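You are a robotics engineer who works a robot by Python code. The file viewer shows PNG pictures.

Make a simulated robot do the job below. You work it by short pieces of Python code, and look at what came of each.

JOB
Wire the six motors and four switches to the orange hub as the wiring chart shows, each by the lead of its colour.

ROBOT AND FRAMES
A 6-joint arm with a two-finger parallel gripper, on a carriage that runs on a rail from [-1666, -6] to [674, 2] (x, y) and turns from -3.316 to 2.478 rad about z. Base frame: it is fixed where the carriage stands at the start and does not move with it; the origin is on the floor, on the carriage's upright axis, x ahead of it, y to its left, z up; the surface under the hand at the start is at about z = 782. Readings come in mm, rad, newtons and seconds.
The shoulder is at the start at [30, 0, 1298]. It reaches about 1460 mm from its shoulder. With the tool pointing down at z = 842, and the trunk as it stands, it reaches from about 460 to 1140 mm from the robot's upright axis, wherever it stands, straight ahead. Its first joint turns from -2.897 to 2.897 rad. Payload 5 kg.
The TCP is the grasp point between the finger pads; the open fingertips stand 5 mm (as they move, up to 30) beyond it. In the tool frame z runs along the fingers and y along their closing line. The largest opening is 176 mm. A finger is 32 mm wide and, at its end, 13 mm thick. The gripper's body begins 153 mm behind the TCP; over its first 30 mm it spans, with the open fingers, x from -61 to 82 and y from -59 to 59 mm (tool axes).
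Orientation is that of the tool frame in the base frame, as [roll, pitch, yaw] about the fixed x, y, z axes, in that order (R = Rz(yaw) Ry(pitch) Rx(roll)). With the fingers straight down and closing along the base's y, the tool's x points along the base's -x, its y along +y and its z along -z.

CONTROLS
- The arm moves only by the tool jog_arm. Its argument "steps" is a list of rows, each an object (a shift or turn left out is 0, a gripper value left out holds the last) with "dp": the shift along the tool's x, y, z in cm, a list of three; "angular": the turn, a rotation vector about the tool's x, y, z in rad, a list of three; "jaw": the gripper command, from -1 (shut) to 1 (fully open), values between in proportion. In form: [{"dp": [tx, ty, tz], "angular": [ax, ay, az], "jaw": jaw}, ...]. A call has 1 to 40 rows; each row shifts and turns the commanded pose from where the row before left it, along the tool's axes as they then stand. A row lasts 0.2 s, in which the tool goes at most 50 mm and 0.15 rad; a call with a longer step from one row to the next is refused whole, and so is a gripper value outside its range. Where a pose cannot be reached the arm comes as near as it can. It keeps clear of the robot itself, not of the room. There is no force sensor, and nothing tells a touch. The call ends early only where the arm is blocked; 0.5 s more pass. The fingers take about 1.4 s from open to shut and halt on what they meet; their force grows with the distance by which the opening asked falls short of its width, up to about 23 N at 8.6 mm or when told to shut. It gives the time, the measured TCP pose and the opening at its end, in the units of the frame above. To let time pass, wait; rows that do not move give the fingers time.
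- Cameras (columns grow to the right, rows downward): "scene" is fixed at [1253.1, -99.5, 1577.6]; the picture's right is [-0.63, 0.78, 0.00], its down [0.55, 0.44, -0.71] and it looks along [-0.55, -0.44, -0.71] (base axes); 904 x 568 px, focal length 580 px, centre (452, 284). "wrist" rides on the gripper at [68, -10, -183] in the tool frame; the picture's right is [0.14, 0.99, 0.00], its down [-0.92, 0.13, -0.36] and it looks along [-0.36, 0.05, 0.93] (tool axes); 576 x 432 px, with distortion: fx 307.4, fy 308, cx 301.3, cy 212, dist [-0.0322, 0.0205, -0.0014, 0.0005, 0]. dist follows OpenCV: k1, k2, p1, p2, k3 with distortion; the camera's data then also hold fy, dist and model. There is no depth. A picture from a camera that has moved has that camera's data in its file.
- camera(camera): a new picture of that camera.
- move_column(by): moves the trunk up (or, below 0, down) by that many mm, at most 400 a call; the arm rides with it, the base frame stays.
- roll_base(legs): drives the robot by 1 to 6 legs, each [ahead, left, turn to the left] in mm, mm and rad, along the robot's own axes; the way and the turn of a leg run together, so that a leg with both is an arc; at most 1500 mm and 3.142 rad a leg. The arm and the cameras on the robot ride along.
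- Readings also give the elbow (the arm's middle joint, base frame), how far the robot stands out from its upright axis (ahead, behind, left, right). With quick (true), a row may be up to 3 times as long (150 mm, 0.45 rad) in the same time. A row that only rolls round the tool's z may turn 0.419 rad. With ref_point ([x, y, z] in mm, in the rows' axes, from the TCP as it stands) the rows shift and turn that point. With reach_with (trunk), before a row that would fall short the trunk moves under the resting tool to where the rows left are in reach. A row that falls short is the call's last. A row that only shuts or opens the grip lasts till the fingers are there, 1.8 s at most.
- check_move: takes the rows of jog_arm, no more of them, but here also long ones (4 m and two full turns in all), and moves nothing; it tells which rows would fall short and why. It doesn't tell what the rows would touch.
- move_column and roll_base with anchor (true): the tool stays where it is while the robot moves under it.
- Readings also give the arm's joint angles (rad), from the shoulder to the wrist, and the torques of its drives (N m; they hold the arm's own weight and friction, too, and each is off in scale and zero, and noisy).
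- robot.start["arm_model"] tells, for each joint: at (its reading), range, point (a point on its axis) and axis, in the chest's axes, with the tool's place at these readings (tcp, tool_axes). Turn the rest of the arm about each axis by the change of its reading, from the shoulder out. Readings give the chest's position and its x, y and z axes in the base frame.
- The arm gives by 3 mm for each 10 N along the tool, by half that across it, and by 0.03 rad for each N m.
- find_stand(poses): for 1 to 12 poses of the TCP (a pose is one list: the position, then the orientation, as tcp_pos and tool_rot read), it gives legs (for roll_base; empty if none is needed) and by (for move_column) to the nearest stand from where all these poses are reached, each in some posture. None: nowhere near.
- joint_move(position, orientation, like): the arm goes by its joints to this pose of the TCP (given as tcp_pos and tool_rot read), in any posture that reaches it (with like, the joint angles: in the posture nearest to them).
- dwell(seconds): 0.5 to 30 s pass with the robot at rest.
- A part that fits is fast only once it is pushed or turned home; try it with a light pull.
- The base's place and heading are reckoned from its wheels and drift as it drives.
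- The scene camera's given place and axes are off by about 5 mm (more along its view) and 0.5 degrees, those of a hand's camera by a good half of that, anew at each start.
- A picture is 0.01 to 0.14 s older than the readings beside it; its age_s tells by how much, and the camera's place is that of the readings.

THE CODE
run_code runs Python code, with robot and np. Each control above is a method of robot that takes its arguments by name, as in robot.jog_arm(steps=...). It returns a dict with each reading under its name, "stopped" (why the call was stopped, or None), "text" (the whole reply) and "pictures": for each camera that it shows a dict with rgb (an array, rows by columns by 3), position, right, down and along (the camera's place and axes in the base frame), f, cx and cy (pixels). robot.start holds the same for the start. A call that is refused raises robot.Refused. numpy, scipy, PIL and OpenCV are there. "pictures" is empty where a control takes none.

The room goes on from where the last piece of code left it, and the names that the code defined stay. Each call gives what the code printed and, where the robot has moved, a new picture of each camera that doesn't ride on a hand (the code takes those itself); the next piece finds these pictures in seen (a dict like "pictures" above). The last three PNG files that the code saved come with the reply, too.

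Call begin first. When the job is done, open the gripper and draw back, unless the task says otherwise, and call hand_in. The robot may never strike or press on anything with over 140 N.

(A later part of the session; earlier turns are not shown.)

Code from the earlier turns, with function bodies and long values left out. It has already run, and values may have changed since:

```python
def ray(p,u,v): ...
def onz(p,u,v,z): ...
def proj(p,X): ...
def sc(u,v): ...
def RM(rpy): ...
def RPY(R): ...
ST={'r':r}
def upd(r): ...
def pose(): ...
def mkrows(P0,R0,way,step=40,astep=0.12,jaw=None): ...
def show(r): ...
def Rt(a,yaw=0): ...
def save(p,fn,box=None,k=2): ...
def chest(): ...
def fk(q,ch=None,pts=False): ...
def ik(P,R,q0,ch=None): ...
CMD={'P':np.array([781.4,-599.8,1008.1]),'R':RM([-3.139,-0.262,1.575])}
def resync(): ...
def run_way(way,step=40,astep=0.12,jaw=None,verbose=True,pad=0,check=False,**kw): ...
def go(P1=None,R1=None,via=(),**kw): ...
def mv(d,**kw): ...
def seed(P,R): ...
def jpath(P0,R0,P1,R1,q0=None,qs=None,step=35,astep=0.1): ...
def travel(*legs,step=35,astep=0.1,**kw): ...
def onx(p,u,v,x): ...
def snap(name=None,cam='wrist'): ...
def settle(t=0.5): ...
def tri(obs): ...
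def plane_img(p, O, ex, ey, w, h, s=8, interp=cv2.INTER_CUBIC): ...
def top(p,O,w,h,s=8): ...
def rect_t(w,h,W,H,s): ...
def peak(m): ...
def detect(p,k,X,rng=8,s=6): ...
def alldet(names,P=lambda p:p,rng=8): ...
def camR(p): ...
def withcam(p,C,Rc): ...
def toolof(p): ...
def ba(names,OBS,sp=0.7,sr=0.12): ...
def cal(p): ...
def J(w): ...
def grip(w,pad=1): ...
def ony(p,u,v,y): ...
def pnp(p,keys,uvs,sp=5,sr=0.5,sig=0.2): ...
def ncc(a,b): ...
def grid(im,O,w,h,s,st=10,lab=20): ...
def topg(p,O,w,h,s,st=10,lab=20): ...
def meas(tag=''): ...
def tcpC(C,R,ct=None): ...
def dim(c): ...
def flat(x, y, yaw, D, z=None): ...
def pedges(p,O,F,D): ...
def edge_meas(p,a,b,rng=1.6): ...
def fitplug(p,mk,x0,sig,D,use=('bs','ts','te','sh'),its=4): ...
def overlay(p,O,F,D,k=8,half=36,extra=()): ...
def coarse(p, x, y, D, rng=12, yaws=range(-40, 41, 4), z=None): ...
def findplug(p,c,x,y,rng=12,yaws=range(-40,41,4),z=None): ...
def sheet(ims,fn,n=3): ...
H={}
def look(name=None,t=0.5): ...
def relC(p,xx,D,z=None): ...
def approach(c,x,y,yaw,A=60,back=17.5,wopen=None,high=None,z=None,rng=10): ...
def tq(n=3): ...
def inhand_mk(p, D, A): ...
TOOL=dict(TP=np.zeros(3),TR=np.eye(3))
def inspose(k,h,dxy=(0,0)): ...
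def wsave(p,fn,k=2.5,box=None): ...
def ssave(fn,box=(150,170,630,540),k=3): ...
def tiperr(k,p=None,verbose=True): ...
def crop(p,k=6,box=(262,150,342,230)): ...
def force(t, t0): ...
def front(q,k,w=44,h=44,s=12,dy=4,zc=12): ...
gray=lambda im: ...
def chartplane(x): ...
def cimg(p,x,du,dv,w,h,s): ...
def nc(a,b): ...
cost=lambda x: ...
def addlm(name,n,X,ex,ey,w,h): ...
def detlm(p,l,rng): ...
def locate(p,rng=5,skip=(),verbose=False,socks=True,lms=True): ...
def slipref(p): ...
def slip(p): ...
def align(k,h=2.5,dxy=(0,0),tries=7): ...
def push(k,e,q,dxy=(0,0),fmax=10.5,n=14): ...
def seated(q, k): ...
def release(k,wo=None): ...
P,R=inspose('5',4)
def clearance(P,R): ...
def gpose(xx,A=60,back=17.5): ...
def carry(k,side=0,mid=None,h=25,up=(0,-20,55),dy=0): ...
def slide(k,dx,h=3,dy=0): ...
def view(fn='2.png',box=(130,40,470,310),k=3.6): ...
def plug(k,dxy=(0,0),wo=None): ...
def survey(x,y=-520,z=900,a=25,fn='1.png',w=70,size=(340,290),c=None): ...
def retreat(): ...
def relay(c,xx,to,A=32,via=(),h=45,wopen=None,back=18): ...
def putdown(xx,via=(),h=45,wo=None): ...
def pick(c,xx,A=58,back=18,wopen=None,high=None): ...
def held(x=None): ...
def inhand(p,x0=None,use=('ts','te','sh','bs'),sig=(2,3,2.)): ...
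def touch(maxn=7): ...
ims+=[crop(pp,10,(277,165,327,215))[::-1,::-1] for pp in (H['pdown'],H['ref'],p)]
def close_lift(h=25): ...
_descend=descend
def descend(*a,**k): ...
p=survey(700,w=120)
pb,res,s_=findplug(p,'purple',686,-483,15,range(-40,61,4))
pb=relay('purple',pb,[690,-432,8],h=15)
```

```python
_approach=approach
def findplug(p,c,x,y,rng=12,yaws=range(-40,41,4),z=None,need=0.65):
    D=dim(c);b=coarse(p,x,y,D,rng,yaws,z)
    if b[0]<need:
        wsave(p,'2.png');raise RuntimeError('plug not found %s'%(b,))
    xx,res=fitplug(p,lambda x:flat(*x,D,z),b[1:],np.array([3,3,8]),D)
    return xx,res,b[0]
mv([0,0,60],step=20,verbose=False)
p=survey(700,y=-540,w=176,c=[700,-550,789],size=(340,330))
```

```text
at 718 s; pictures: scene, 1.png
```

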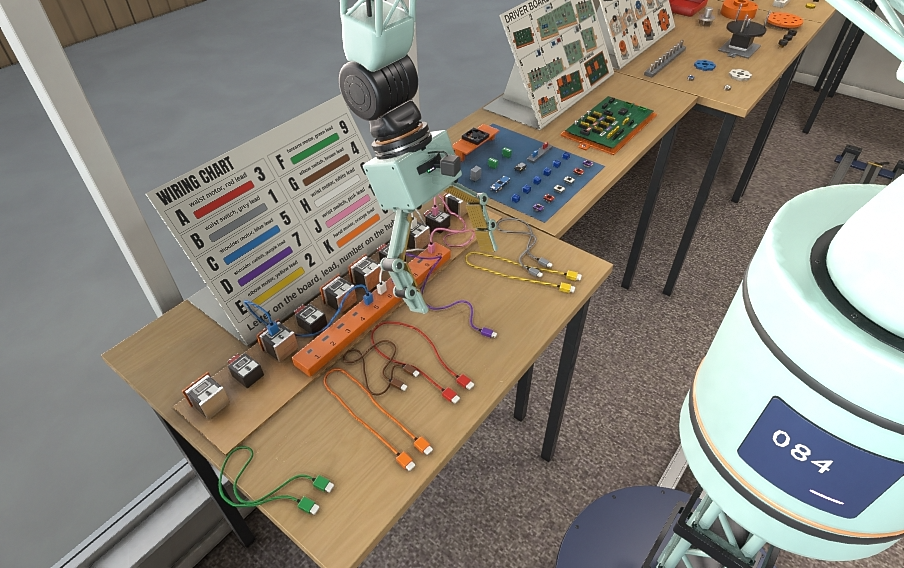

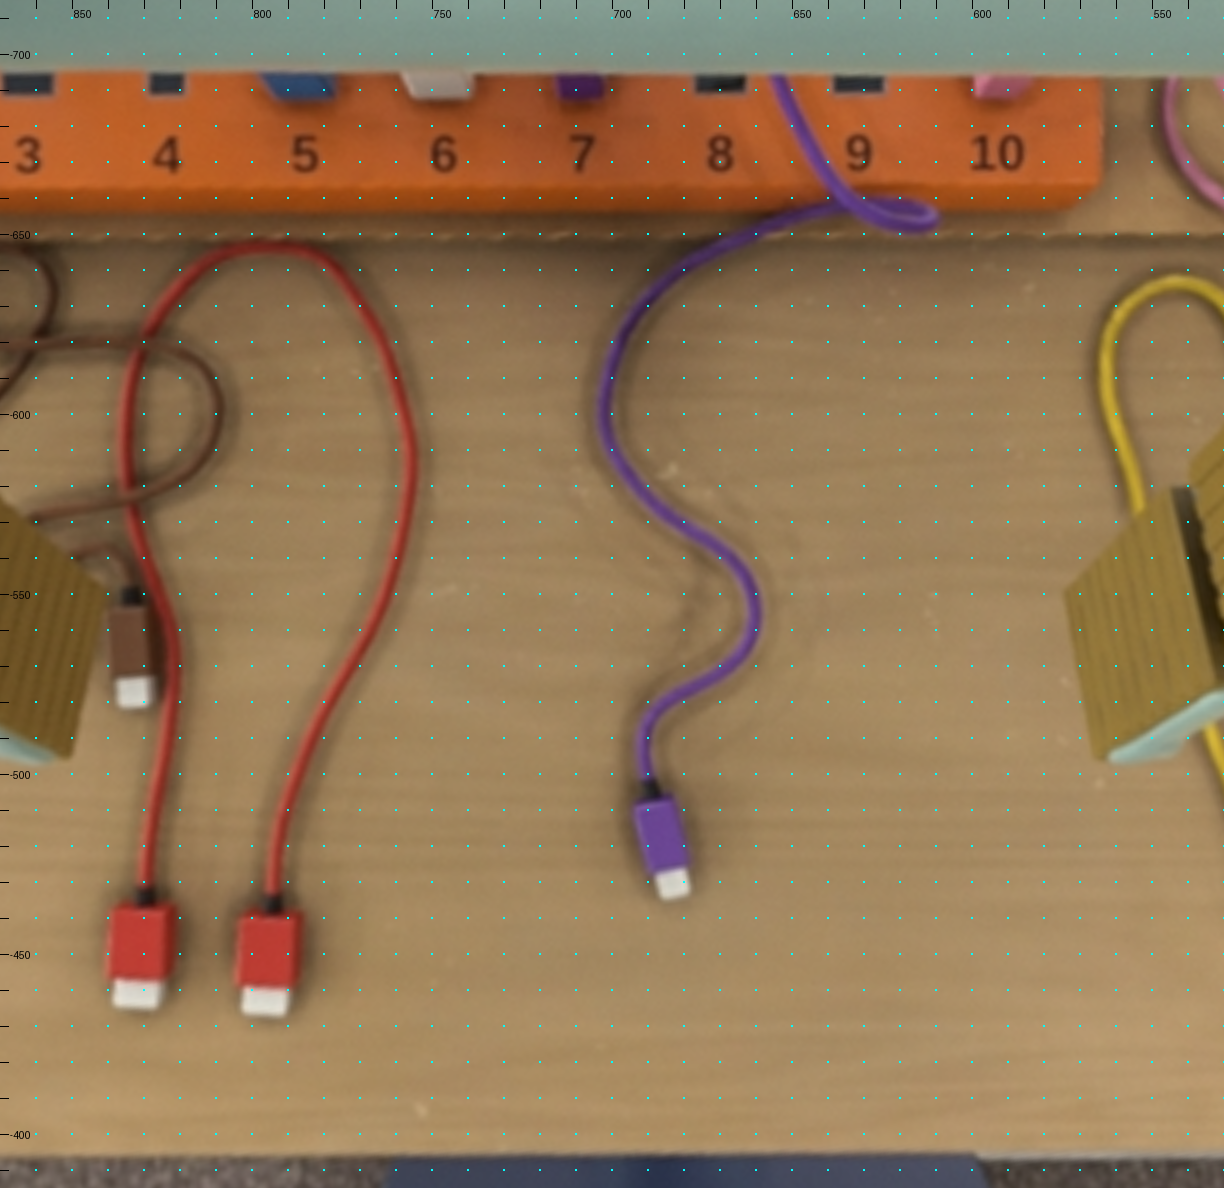

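```python
pb,res,s_=findplug(p,'purple',684,-473,10);print(pb,s_)
pick('purple',pb,A=53,back=19)
mv([0,-20,70],step=20,verbose=False)
P,R=inspose('D',28,(0,4))
travel(([740,-600,1040],Rt(10)),([830,-700,1060],R),step=25,astep=0.08)
ssave('2.png',box=(150,100,630,480))
travel((P+[15,0,70],R),(P,R),step=15)
p=view('3.png');print(inhand(p)[:2])
```

```text
[ 684.01 -473.36   13.61] 1.233513
clear {'hub': 45, 'dev': 52, 'plug': 24, 'chart': 61}
plug [ 683.36 -472.55   13.3 ] score 1.12 res [0.17, 0.29, 0.08, -0.01, -0.01, -0.15, -0.13, -0.05, -0.1, 0.08] relC (array([  1.58, -19.96,  31.48]), np.float64(0.11270220219187772))
  plug [ 683.53 -472.78   14.11] C rel [ -0.02 -17.54  12.88] yaw err -0.7
  plug [ 684.82 -473.18   14.12] C rel [  0.09 -19.39   3.94] yaw err 0.0
  touch after 1 F [ 1.8 -1.4  2.8]
  down: plug [ 684.2  -473.87   13.99] C rel [  0.73 -19.1   -0.35] in hand [-0.61 19.38 -0.18]
  shut w 12.2 [ 0.14 19.32  0.05]
  lifted w 12.2 [ 0.14 19.33  0.14] [-0.14, -0.15, 0.12, -0.07, 0.18, -0.23, -0.2, -0.11, 0.05]
t 736.9 cmd [ 830. -700. 1060.] err [1.8 0.1 0.3] rerr [ 0.45 -0.21 -0.11] w 0.0
t 740.2 cmd [ 869.37 -717.84  883.47] err [2.63 1.44 0.63] rerr [ 0.22 -0.35  0.05] w 0.0
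(array([ 0.  , 18.07, -0.11]), [('bs', -0.1), ('sh', 0.01), ('bs', 0.62), ('ts', -0.87)])
at 741 s; pictures: scene, 1.png, 2.png, 3.png
```

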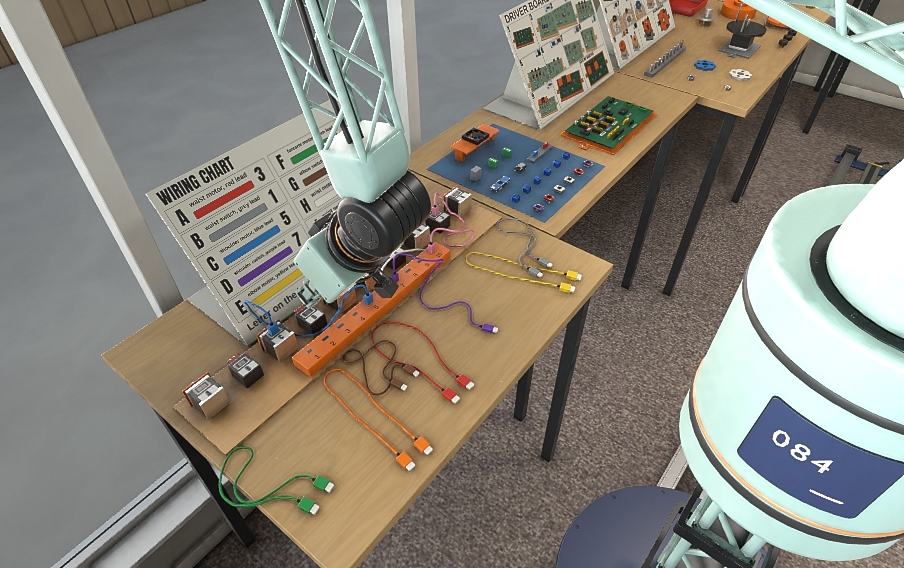

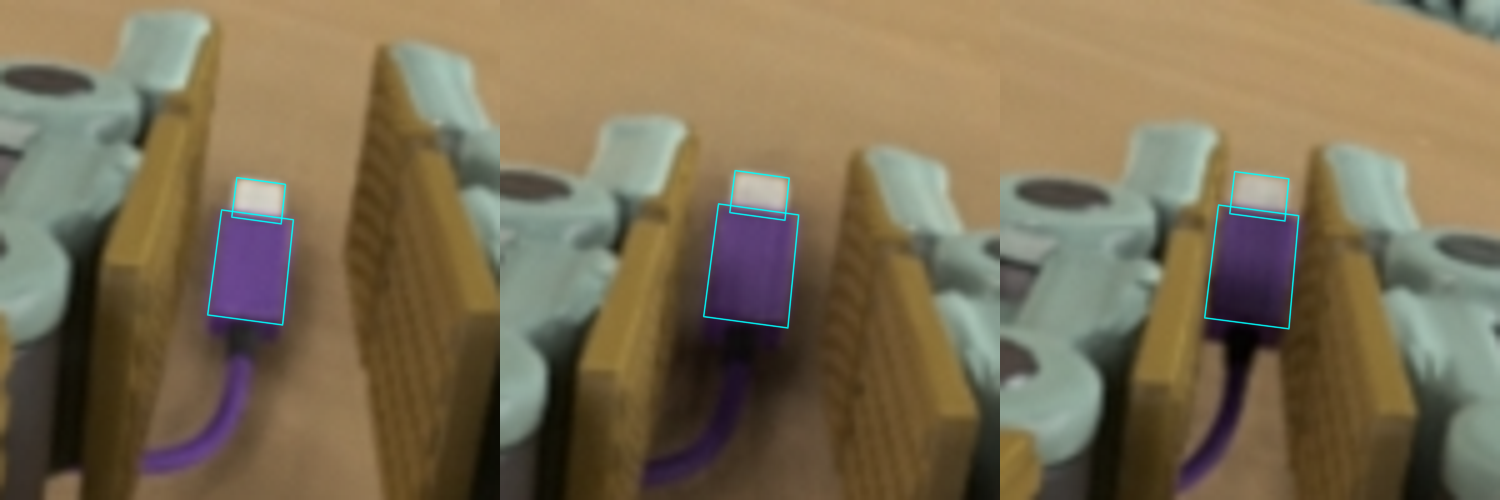

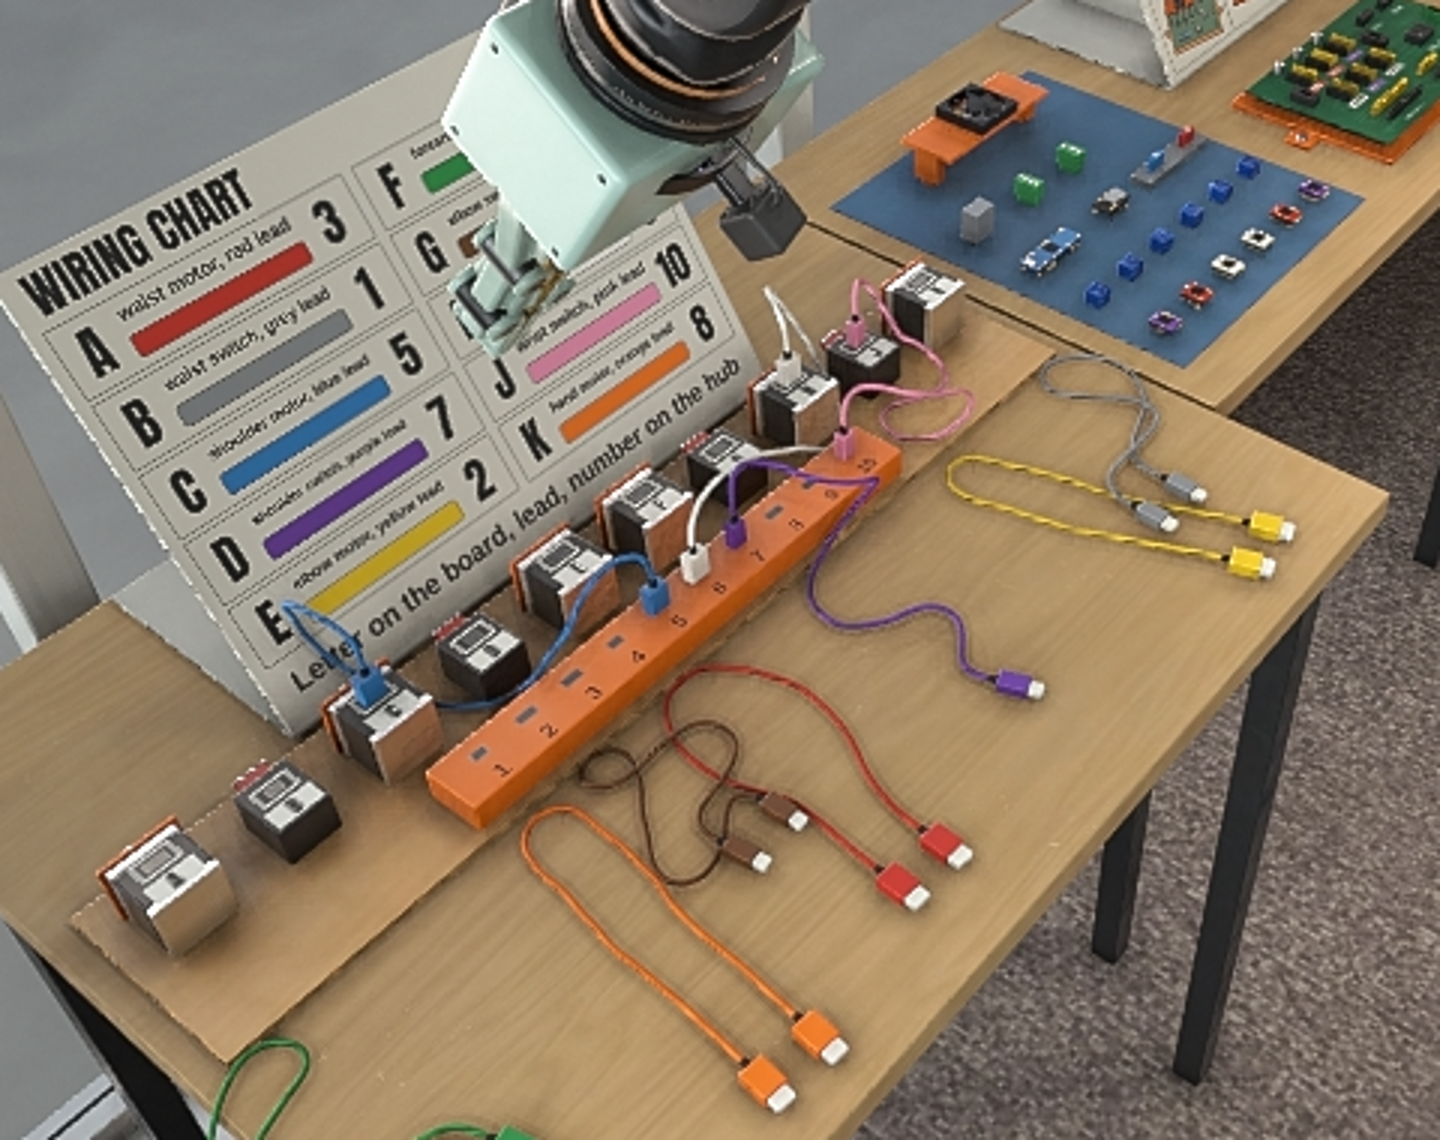

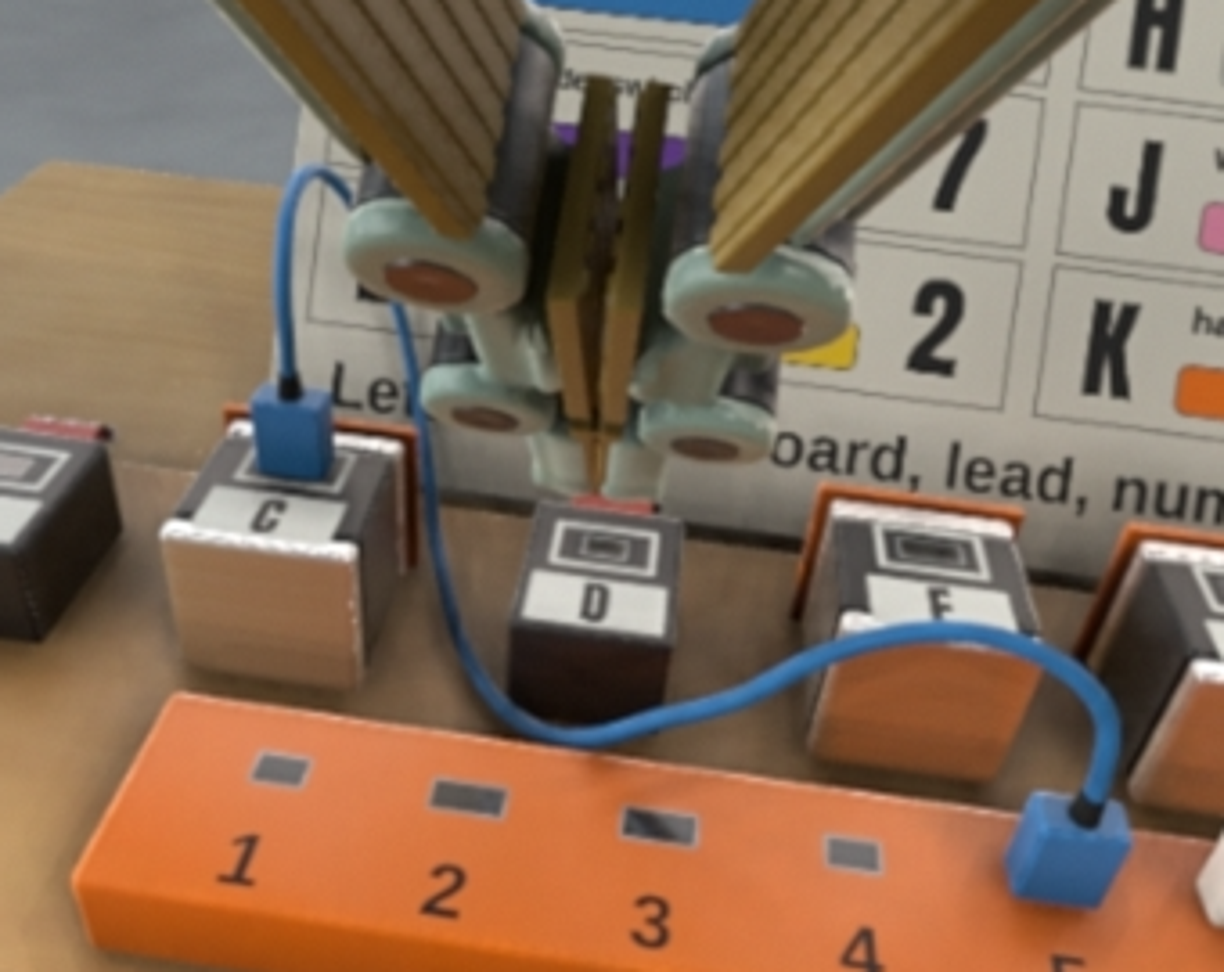

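```python
mv([0,30,50],verbose=False)
p=survey(700,y=-520,w=176)
pb,res,s_=findplug(p,'purple',672,-478,20,range(-40,81,4));print(pb,s_,res)
for A,b in[(56,17.5),(58,17),(60,17)]: print(A,clearance(*gpose(pb,A,b)))
```

```text
[ 674.55 -476.69   20.14] 1.2072937 [('bs', 0.41), ('bs', 0.26), ('ts', 0.22), ('te', -0.03), ('sh', -0.09), ('bs', -0.26), ('bs', -0.15), ('ts', -0.17), ('te', -0.02), ('sh', -0.1)]
56 {'hub': 36, 'dev': 39, 'plug': 13, 'chart': 51}
58 {'hub': 30, 'dev': 32, 'plug': 7, 'chart': 40}
60 {'hub': 24, 'dev': 25, 'plug': 3, 'chart': 30}
at 747 s; pictures: scene, 1.png
```

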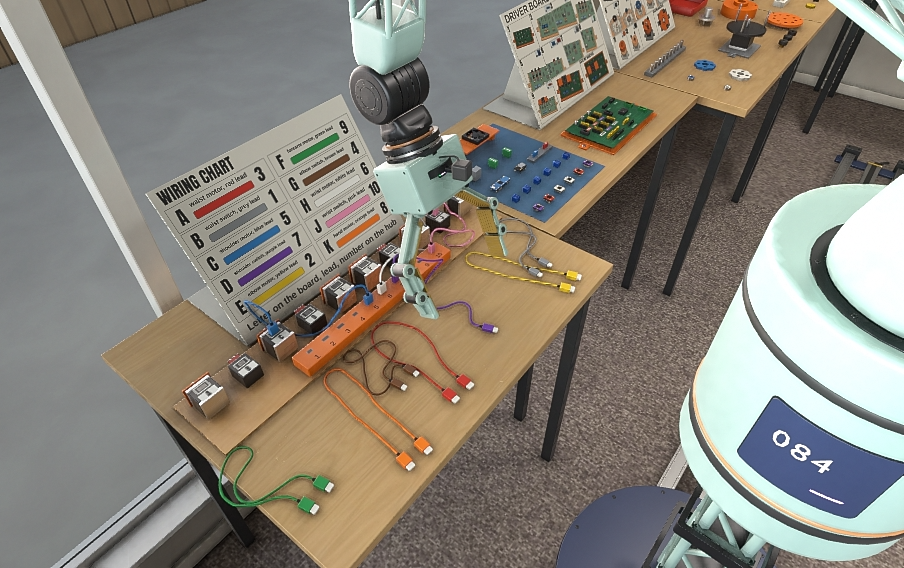

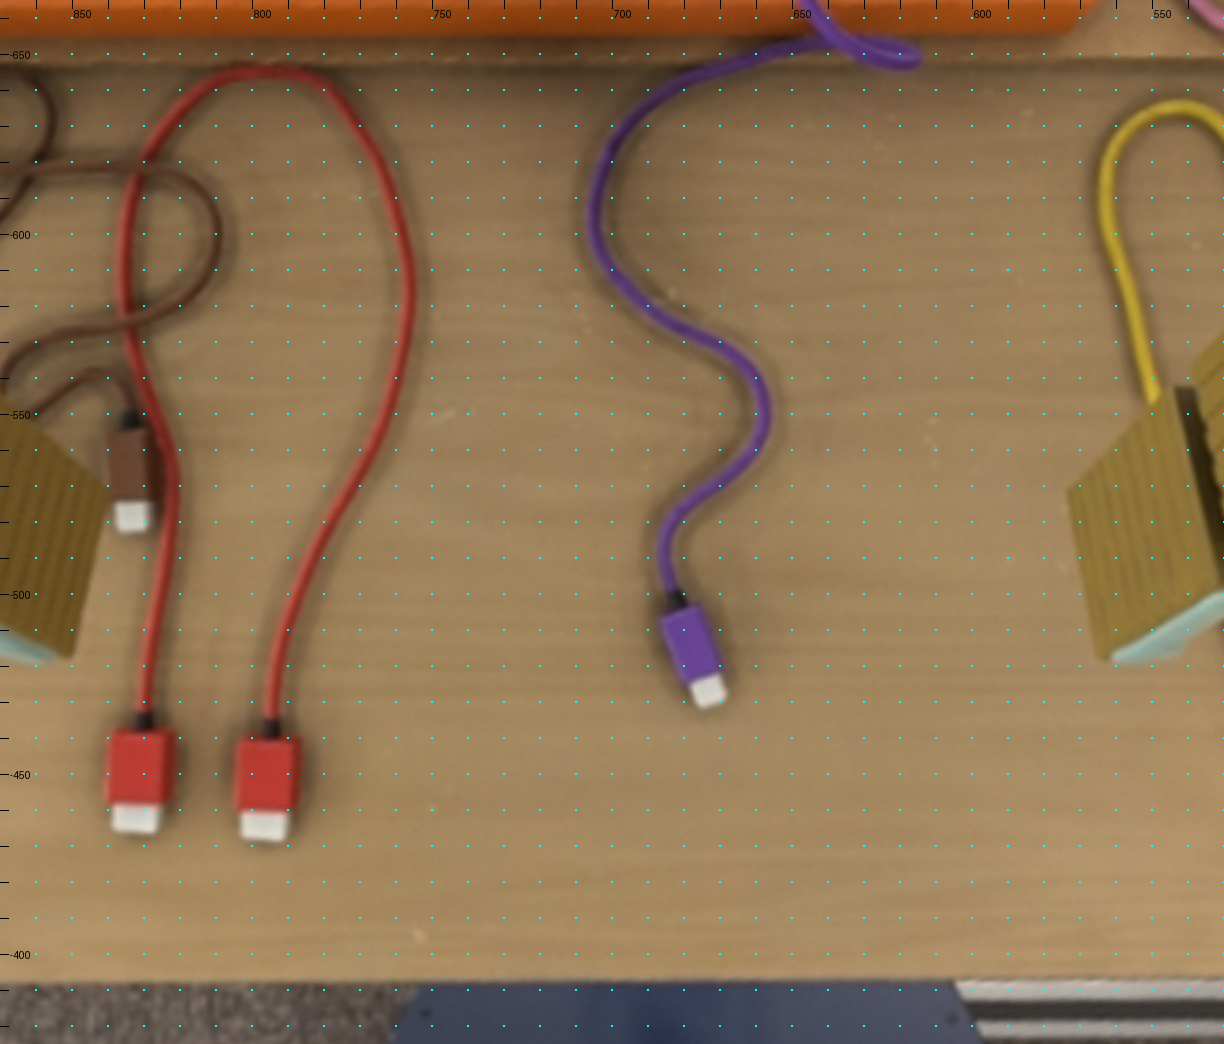

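```python
def putdown(xx,via=(),h=45,wo=None):
    O,F=inhand_mk(TOOL,H['D'],H['A'])([H['ih'][0],H['ih'][1],0])
    def tp(xx,h):
        Ow,Fw=flat(*xx,H['D']);R=Fw@F.T;return Ow+[0,0,h]-R@O,R
    P,R=tp(xx,h);mv([0,0,max(0,P[2]-CMD['P'][2])],step=15,verbose=False)
    travel(*[tp(v,h) for v in via],(P,R),step=22,astep=0.08,verbose=False)
    assert ST['r']['width']>H['D']['W']-2,'lost'
    P,R=tp(xx,8);go(P,R,step=12,verbose=False);p=look();off=p['TP']-CMD['P']
    P,R=tp(xx,0.5);go(P-off,R,step=4,verbose=False)
    grip(wo or H['D']['W']+10,2);mv([0,0,35],step=10,verbose=False);grip(110)
    p=look();x2,res,s_=findplug(p,H['c'],xx[0],xx[1],42,range(int(xx[2])-80,int(xx[2])+81,5));print('  laid',x2,'score %.2f'%s_)
    return x2
pb=relay('purple',pb,[596,-512,68],h=15)
print(clearance(*gpose(pb,60,17)));ssave('3.png')
```

```text
plug [ 674.83 -477.86   19.25] score 0.99 res [0.6, 0.7, 0.22, -0.12, 0.12, -0.8, -0.68, -0.27, 0.09, -0.09] relC (array([  3.86, -18.26,  33.23]), np.float64(1.0282451355683113))
  plug [ 674.81 -476.97   20.6 ] C rel [ -1.96 -17.28  11.55] yaw err -1.1
  plug [ 674.43 -477.53   19.13] C rel [  1.11 -17.99   2.1 ] yaw err 1.3
  touch after 0 F [0.6 0.5 2.8]
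  down: plug [ 674.76 -476.88   19.35] C rel [  0.95 -18.04   0.16] in hand [-0.9  17.99 -0.09]
  shut w 12.0 [ 0.03 18.31  0.15]
  lifted w 12.0 [ 0.03 18.28  0.13] [-0.18, -0.7, 0.03, -0.05, 0.08, 0.4, 0.18, 0.06, 0.08, 0.0]
  laid [ 594.92 -506.67   57.16] score 1.21
{'hub': 24, 'dev': 45, 'plug': 11, 'chart': 114}
at 767 s; pictures: scene, 1.png, 3.png
```

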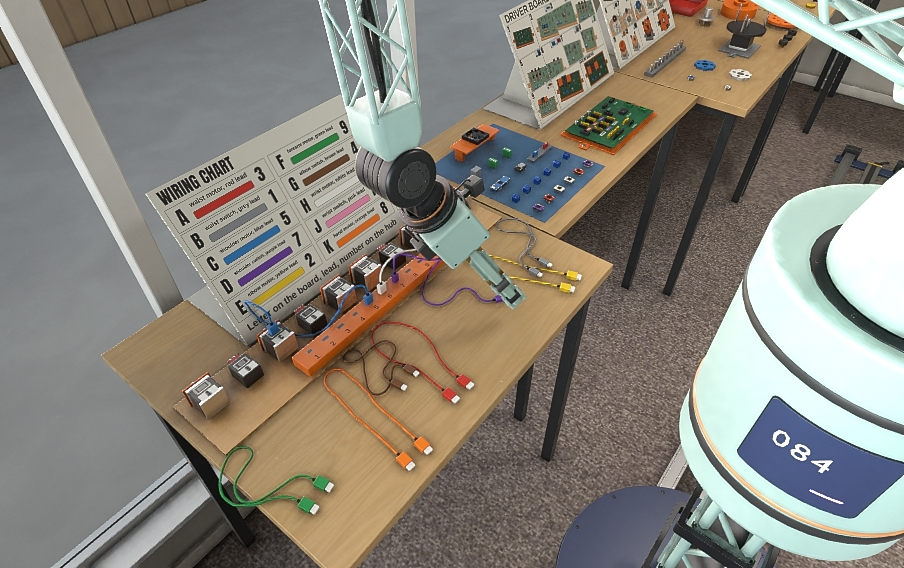

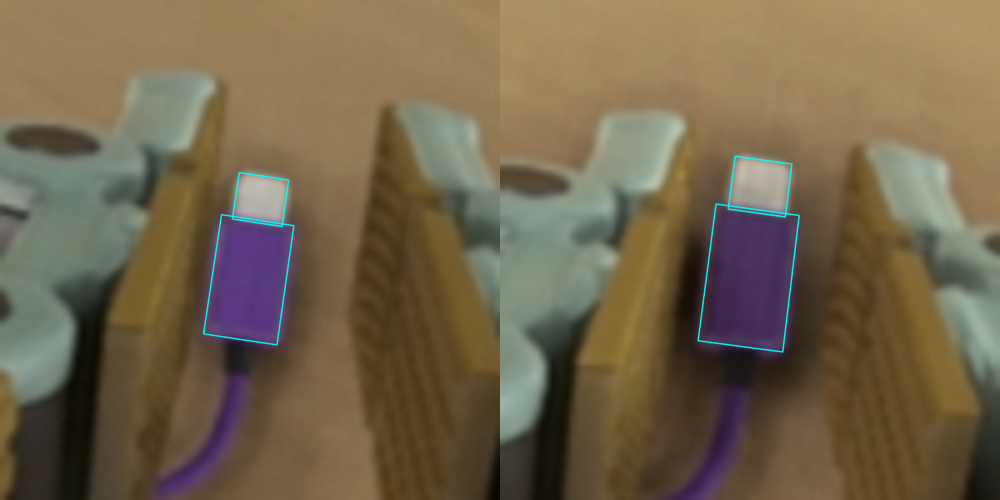

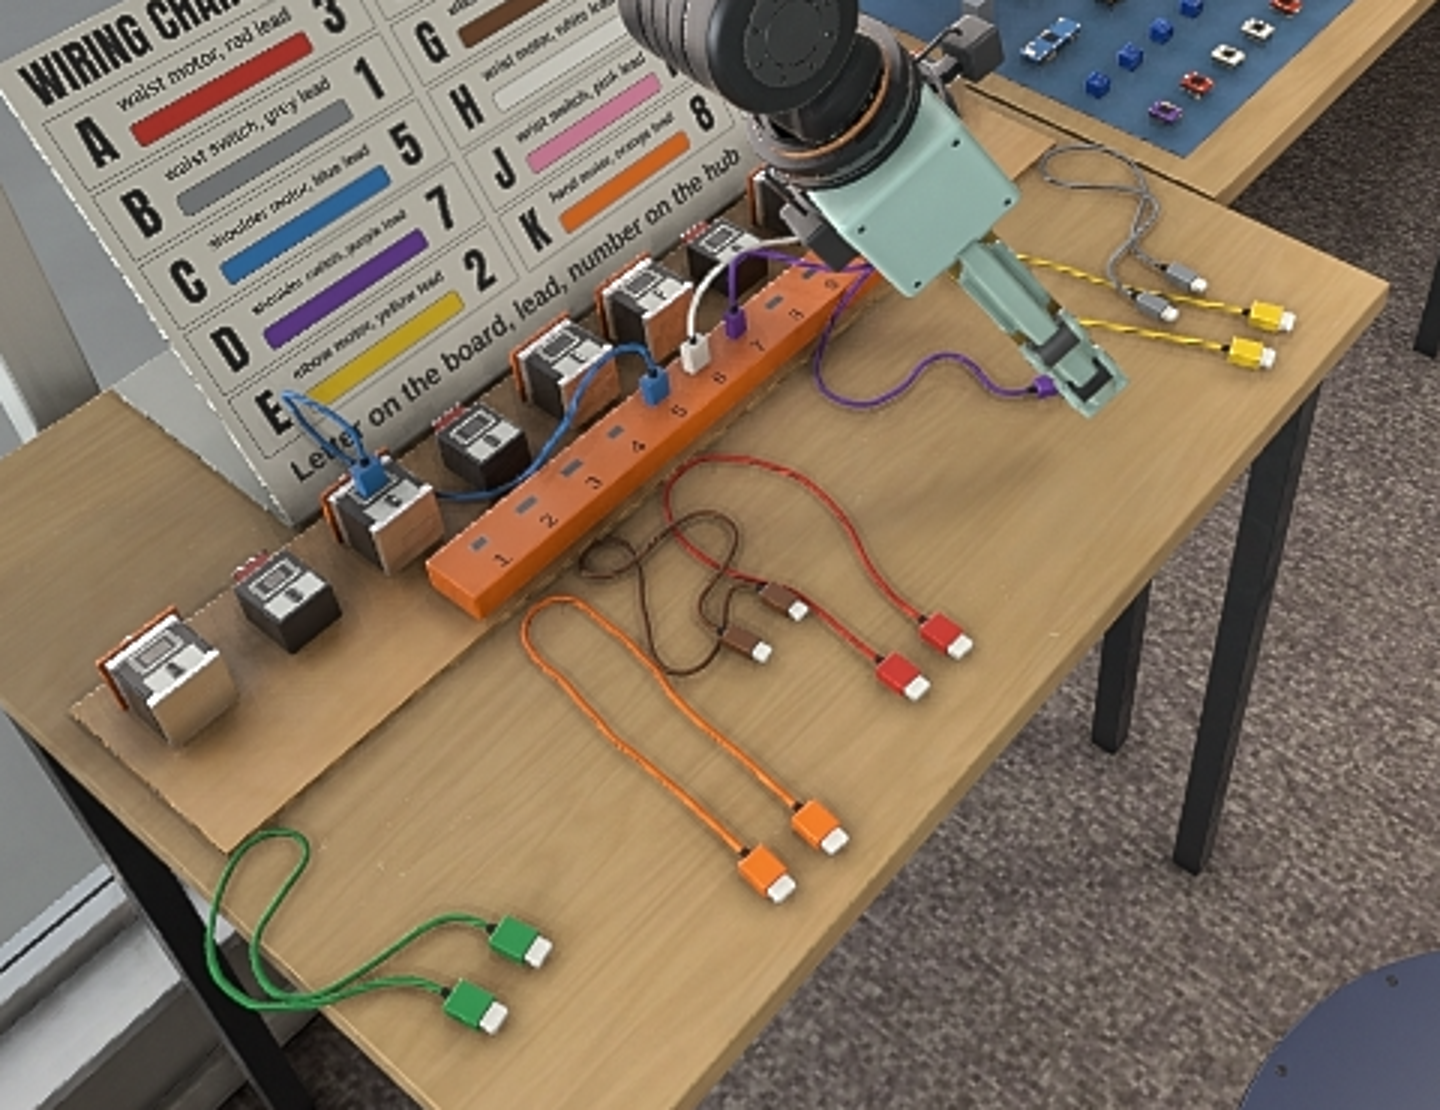

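```python
def holdcheck(tag=''):
    p=look();x,res,im=inhand(p,use=('sh','te') if H['c']=='white' else ('sh',));print('  hold',tag,'w',ST['r']['width'],'u %.2f'%x[1]);assert ST['r']['width']>H['D']['W']-1.5,'lost'
    return p
pick('purple',pb,A=59,back=17)
mv([10,0,50],step=12,verbose=False);holdcheck()
travel(([680,-560,940],Rt(30,15)),step=18,astep=0.06);holdcheck()
P,R=inspose('D',28,(0,4))
travel(([750,-620,1020],Rt(8)),step=18,astep=0.06);holdcheck()
travel(([830,-700,1040],R),step=18,astep=0.06);holdcheck()
ssave('2.png',box=(150,100,630,480))
travel((P+[15,0,70],R),(P,R),step=12)
p=view('3.png');print(inhand(p)[:2])
```

```text
clear {'hub': 27, 'dev': 48, 'plug': 14, 'chart': 118}
plug [ 595.47 -506.21   57.08] score 1.07 res [0.16, 0.79, 0.24, 0.17, -0.2, -0.24, -0.21, -0.1, -0.36, 0.11] relC (array([  1.66, -17.63,  33.65]), np.float64(0.12385139557215678))
  plug [ 595.45 -506.51   57.57] C rel [  0.27 -17.18  10.54] yaw err -0.4
  plug [ 595.65 -507.7    57.23] C rel [  0.08 -16.3    2.22] yaw err 0.4
  touch after 2 F [-1.9  1.2  2.4]
  down: plug [ 594.68 -506.79   57.16] C rel [  0.22 -18.31  -0.24] in hand [-0.14 18.51 -0.16]
  shut w 12.0 [-0.01 19.06  0.05]
  lifted w 12.0 [-0.04 19.12  0.01] [-0.25, 0.34, 0.98, 0.31, -0.1, 0.8, -0.42, -0.05, -0.39, 0.13]
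  hold  w 12.0 u 19.23
t 787.1 cmd [ 680. -560.  940.] err [ 2.5 -0.4 -0.7] rerr [ 0.52 -0.3   0.12] w 12.0
  hold  w 12.0 u 19.07
t 789.6 cmd [ 750. -620. 1020.] err [ 1.   1.5 -0.7] rerr [ 0.08 -0.26 -0.03] w 12.0
  hold  w 12.0 u 19.08
t 793.0 cmd [ 830. -700. 1040.] err [1.  0.9 1.9] rerr [ 0.23 -0.57  0.08] w 12.0
  hold  w 12.0 u 19.07
t 796.9 cmd [ 869.54 -719.22  886.18] err [2.56 0.12 2.02] rerr [ 0.35 -0.57  0.13] w 12.0
(array([ 0.07, 19.02,  0.1 ]), [('bs', -0.07), ('bs', -0.7), ('te', 0.08), ('sh', -0.0), ('bs', 0.84), ('bs', -0.56), ('ts', 0.03), ('te', -0.01), ('sh', 0.04)])
at 797 s; pictures: scene, 1.png, 2.png, 3.png
```

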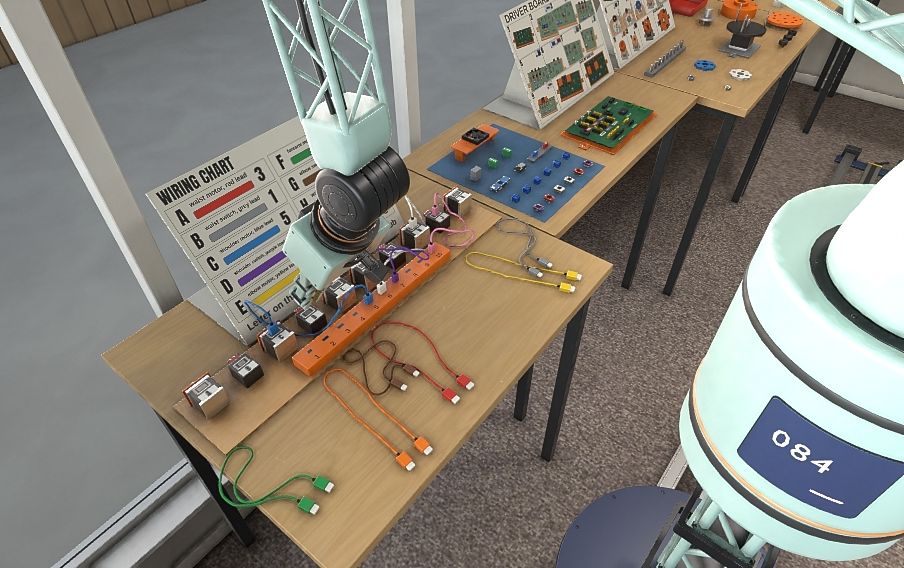

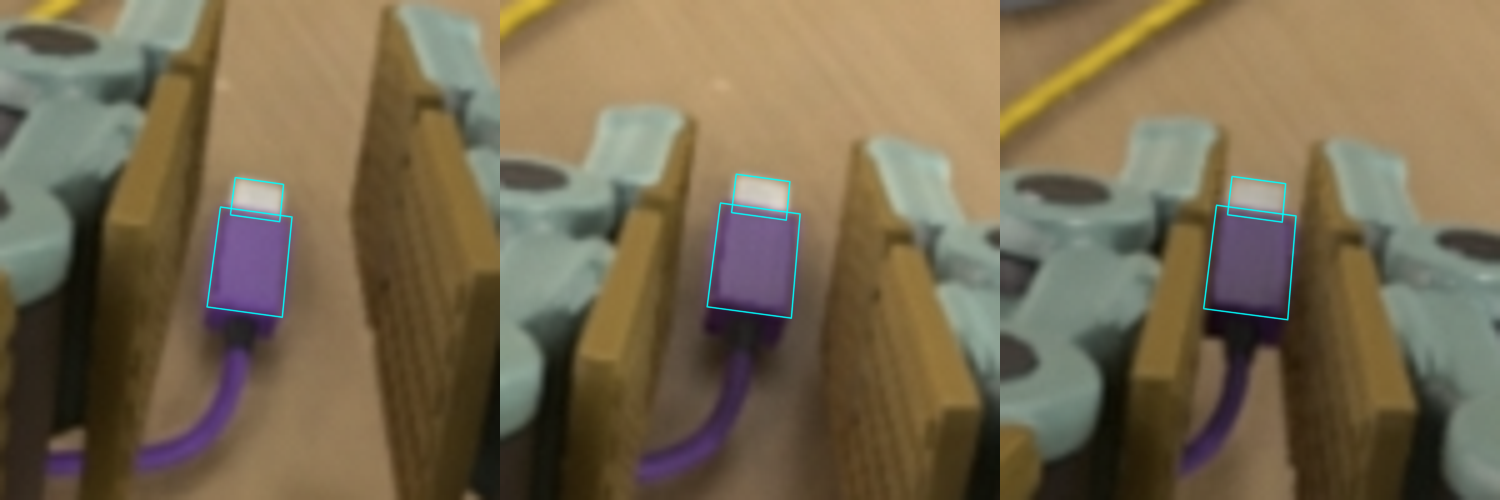

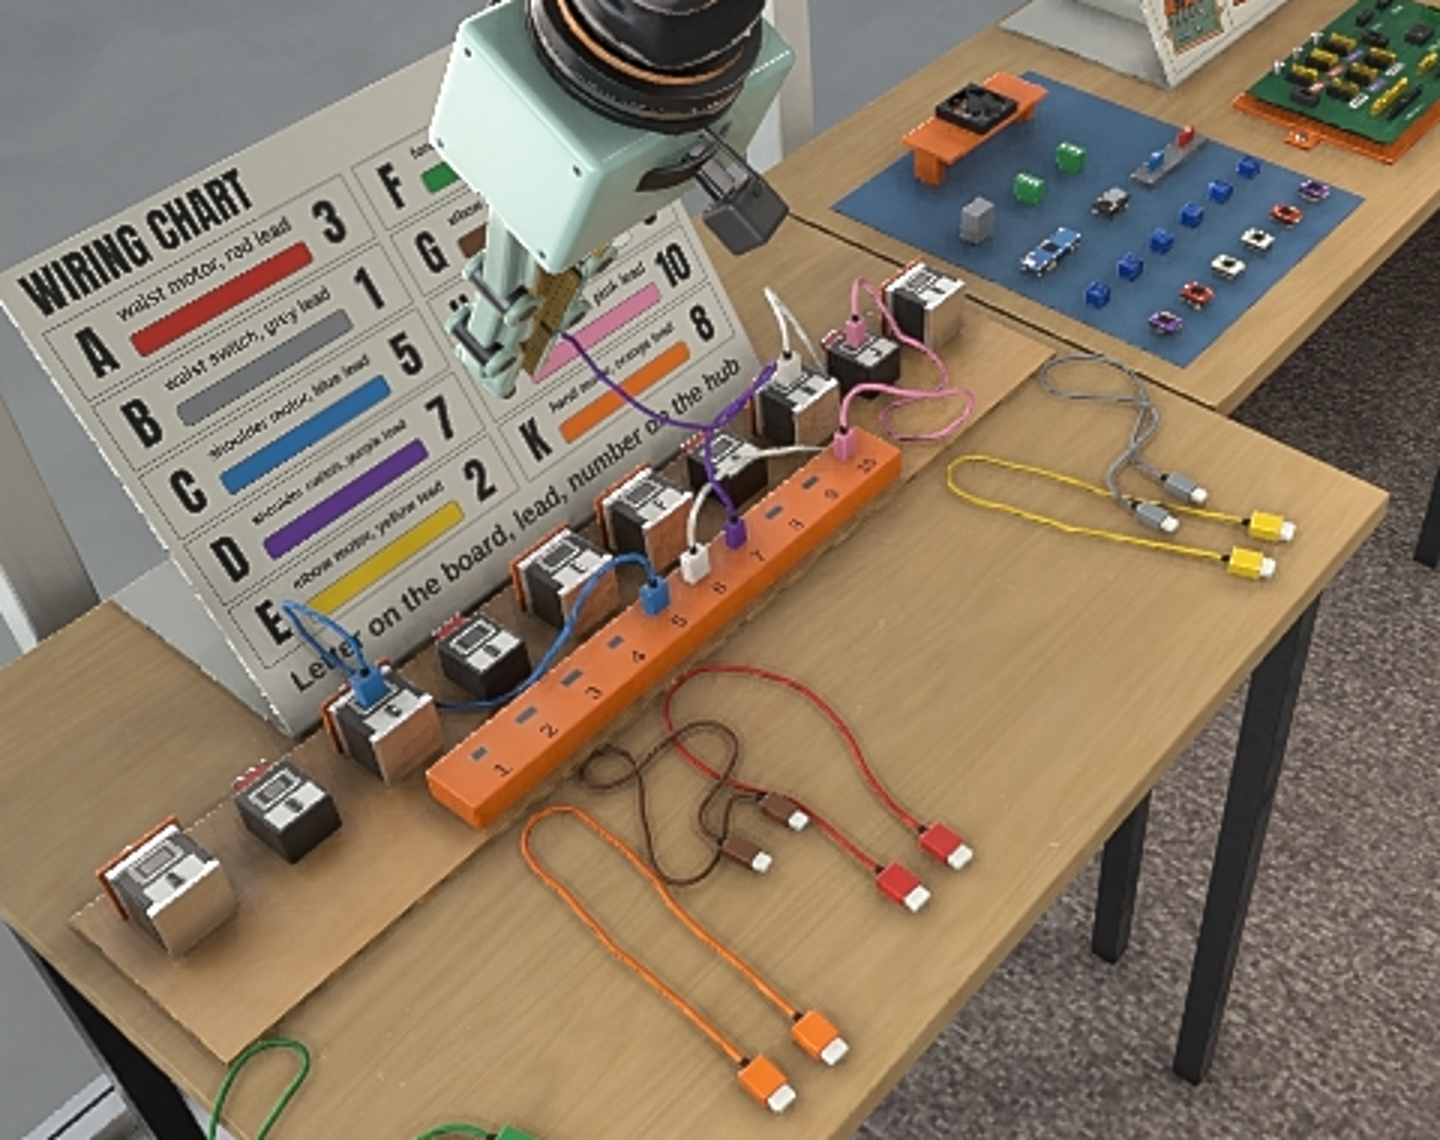

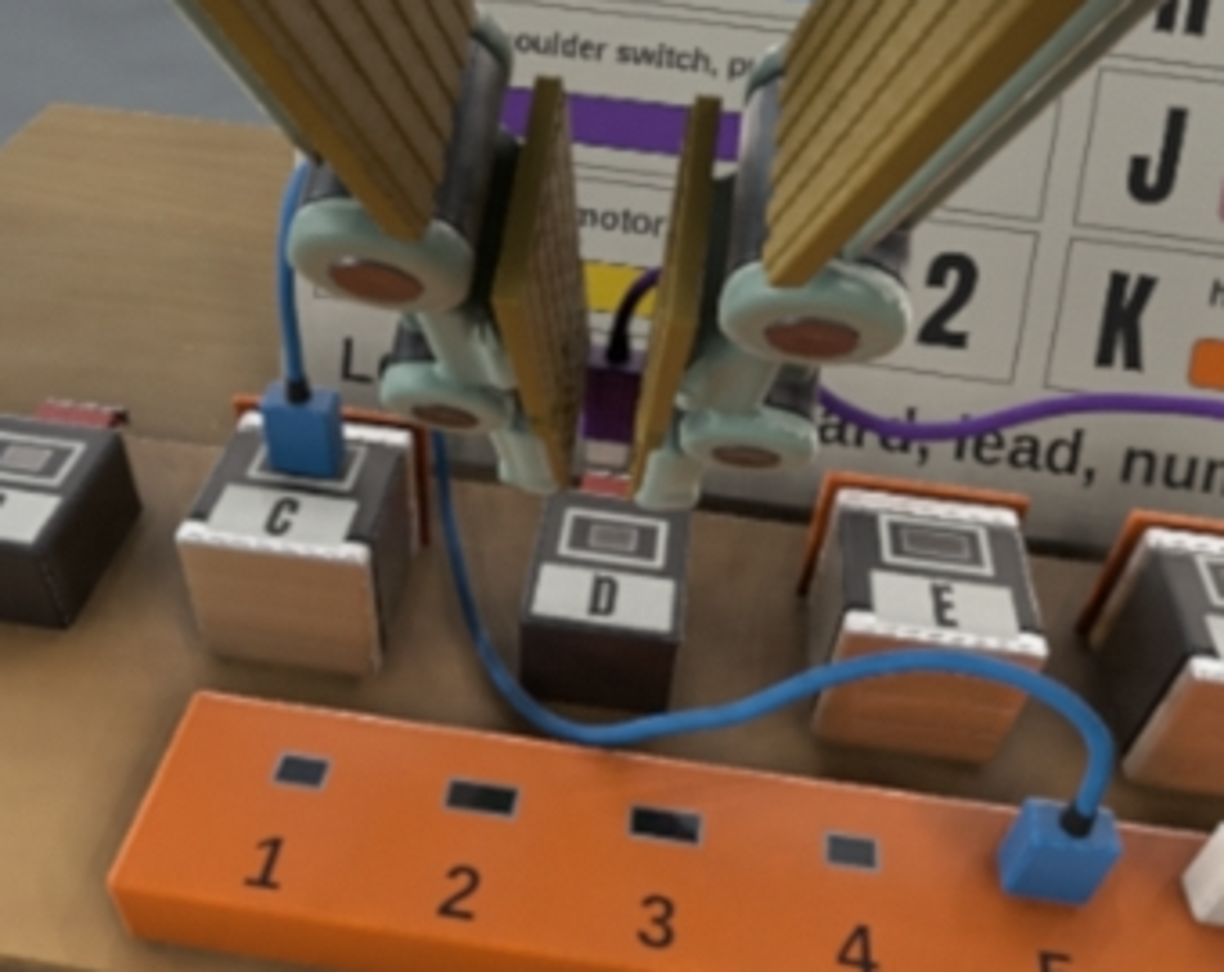

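```python
slide('D',0,4)
st=plug('D')
if st=='home':
    retreat();grip(150);go([760,-650,940],Rt(-28));wsave(look(),'2.png')
```

```text
aligned after 1 [-0.24  0.12  1.92] rot [-0.19  0.29  0.05] n 20 rms 0.10
  cmd 0.4 tip [-0.26  0.35  0.14] slip -0.0 (1.00) depth 0.1 F [-0.2  0.9  2.1] n 19
  cmd -1.1 tip [-0.21  0.3  -0.64] slip 0.0 (1.00) depth -0.6 F [1.6 2.8 3.2] n 20
  cmd -2.6 tip [-0.3   0.25 -1.22] slip 0.2 (0.97) depth -1.0 F [-0.1  5.2  8.6] n 21
  cmd -4.1 tip [-0.17 -0.47 -2.21] slip 0.1 (0.99) depth -2.1 F [1.1 3.4 6.6] n 19
  cmd -5.6 tip [-0.18 -0.48 -2.91] slip 0.1 (0.99) depth -2.8 F [-0.3  1.2  6.5] n 19
  cmd -7.1 tip [-0.19 -0.48 -3.32] slip 0.3 (0.96) depth -3.0 F [ 0.4  3.2 10.9] n 20
  cmd -8.6 tip [-0.18 -0.45 -5.42] slip 0.1 (0.99) depth -5.3 F [0.3 1.7 7.9] n 18
  cmd -10.1 tip [-0.09 -0.39 -7.06] slip 0.3 (0.95) depth -6.7 F [-1.  0.  6.] n 20
  cmd -11.6 tip [-0.05 -0.38 -7.61] slip 0.2 (0.99) depth -7.5 F [0.3 0.6 6.9] n 17
  cmd -13.1 tip [-0.08 -0.4  -7.71] slip 0.2 (0.99) depth -7.5 F [-0.2  1.6 12.3] n 17
  cmd -14.6 tip [-0.04 -0.78 -7.97] slip 0.3 (0.98) depth -7.7 F [-1.8  3.7 15.7] n 17
  -> home
  released; seat [-1.26, 14, 0.38, 10]
  seat [-1.22, 21, 0.23, 10]
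t 827.4 cmd [ 760. -650.  940.] err [ 1.3  0.2 -0.5] rerr [ 0.21 -0.49  0.56] w 149.7
at 828 s; pictures: scene, 1.png, 2.png
```

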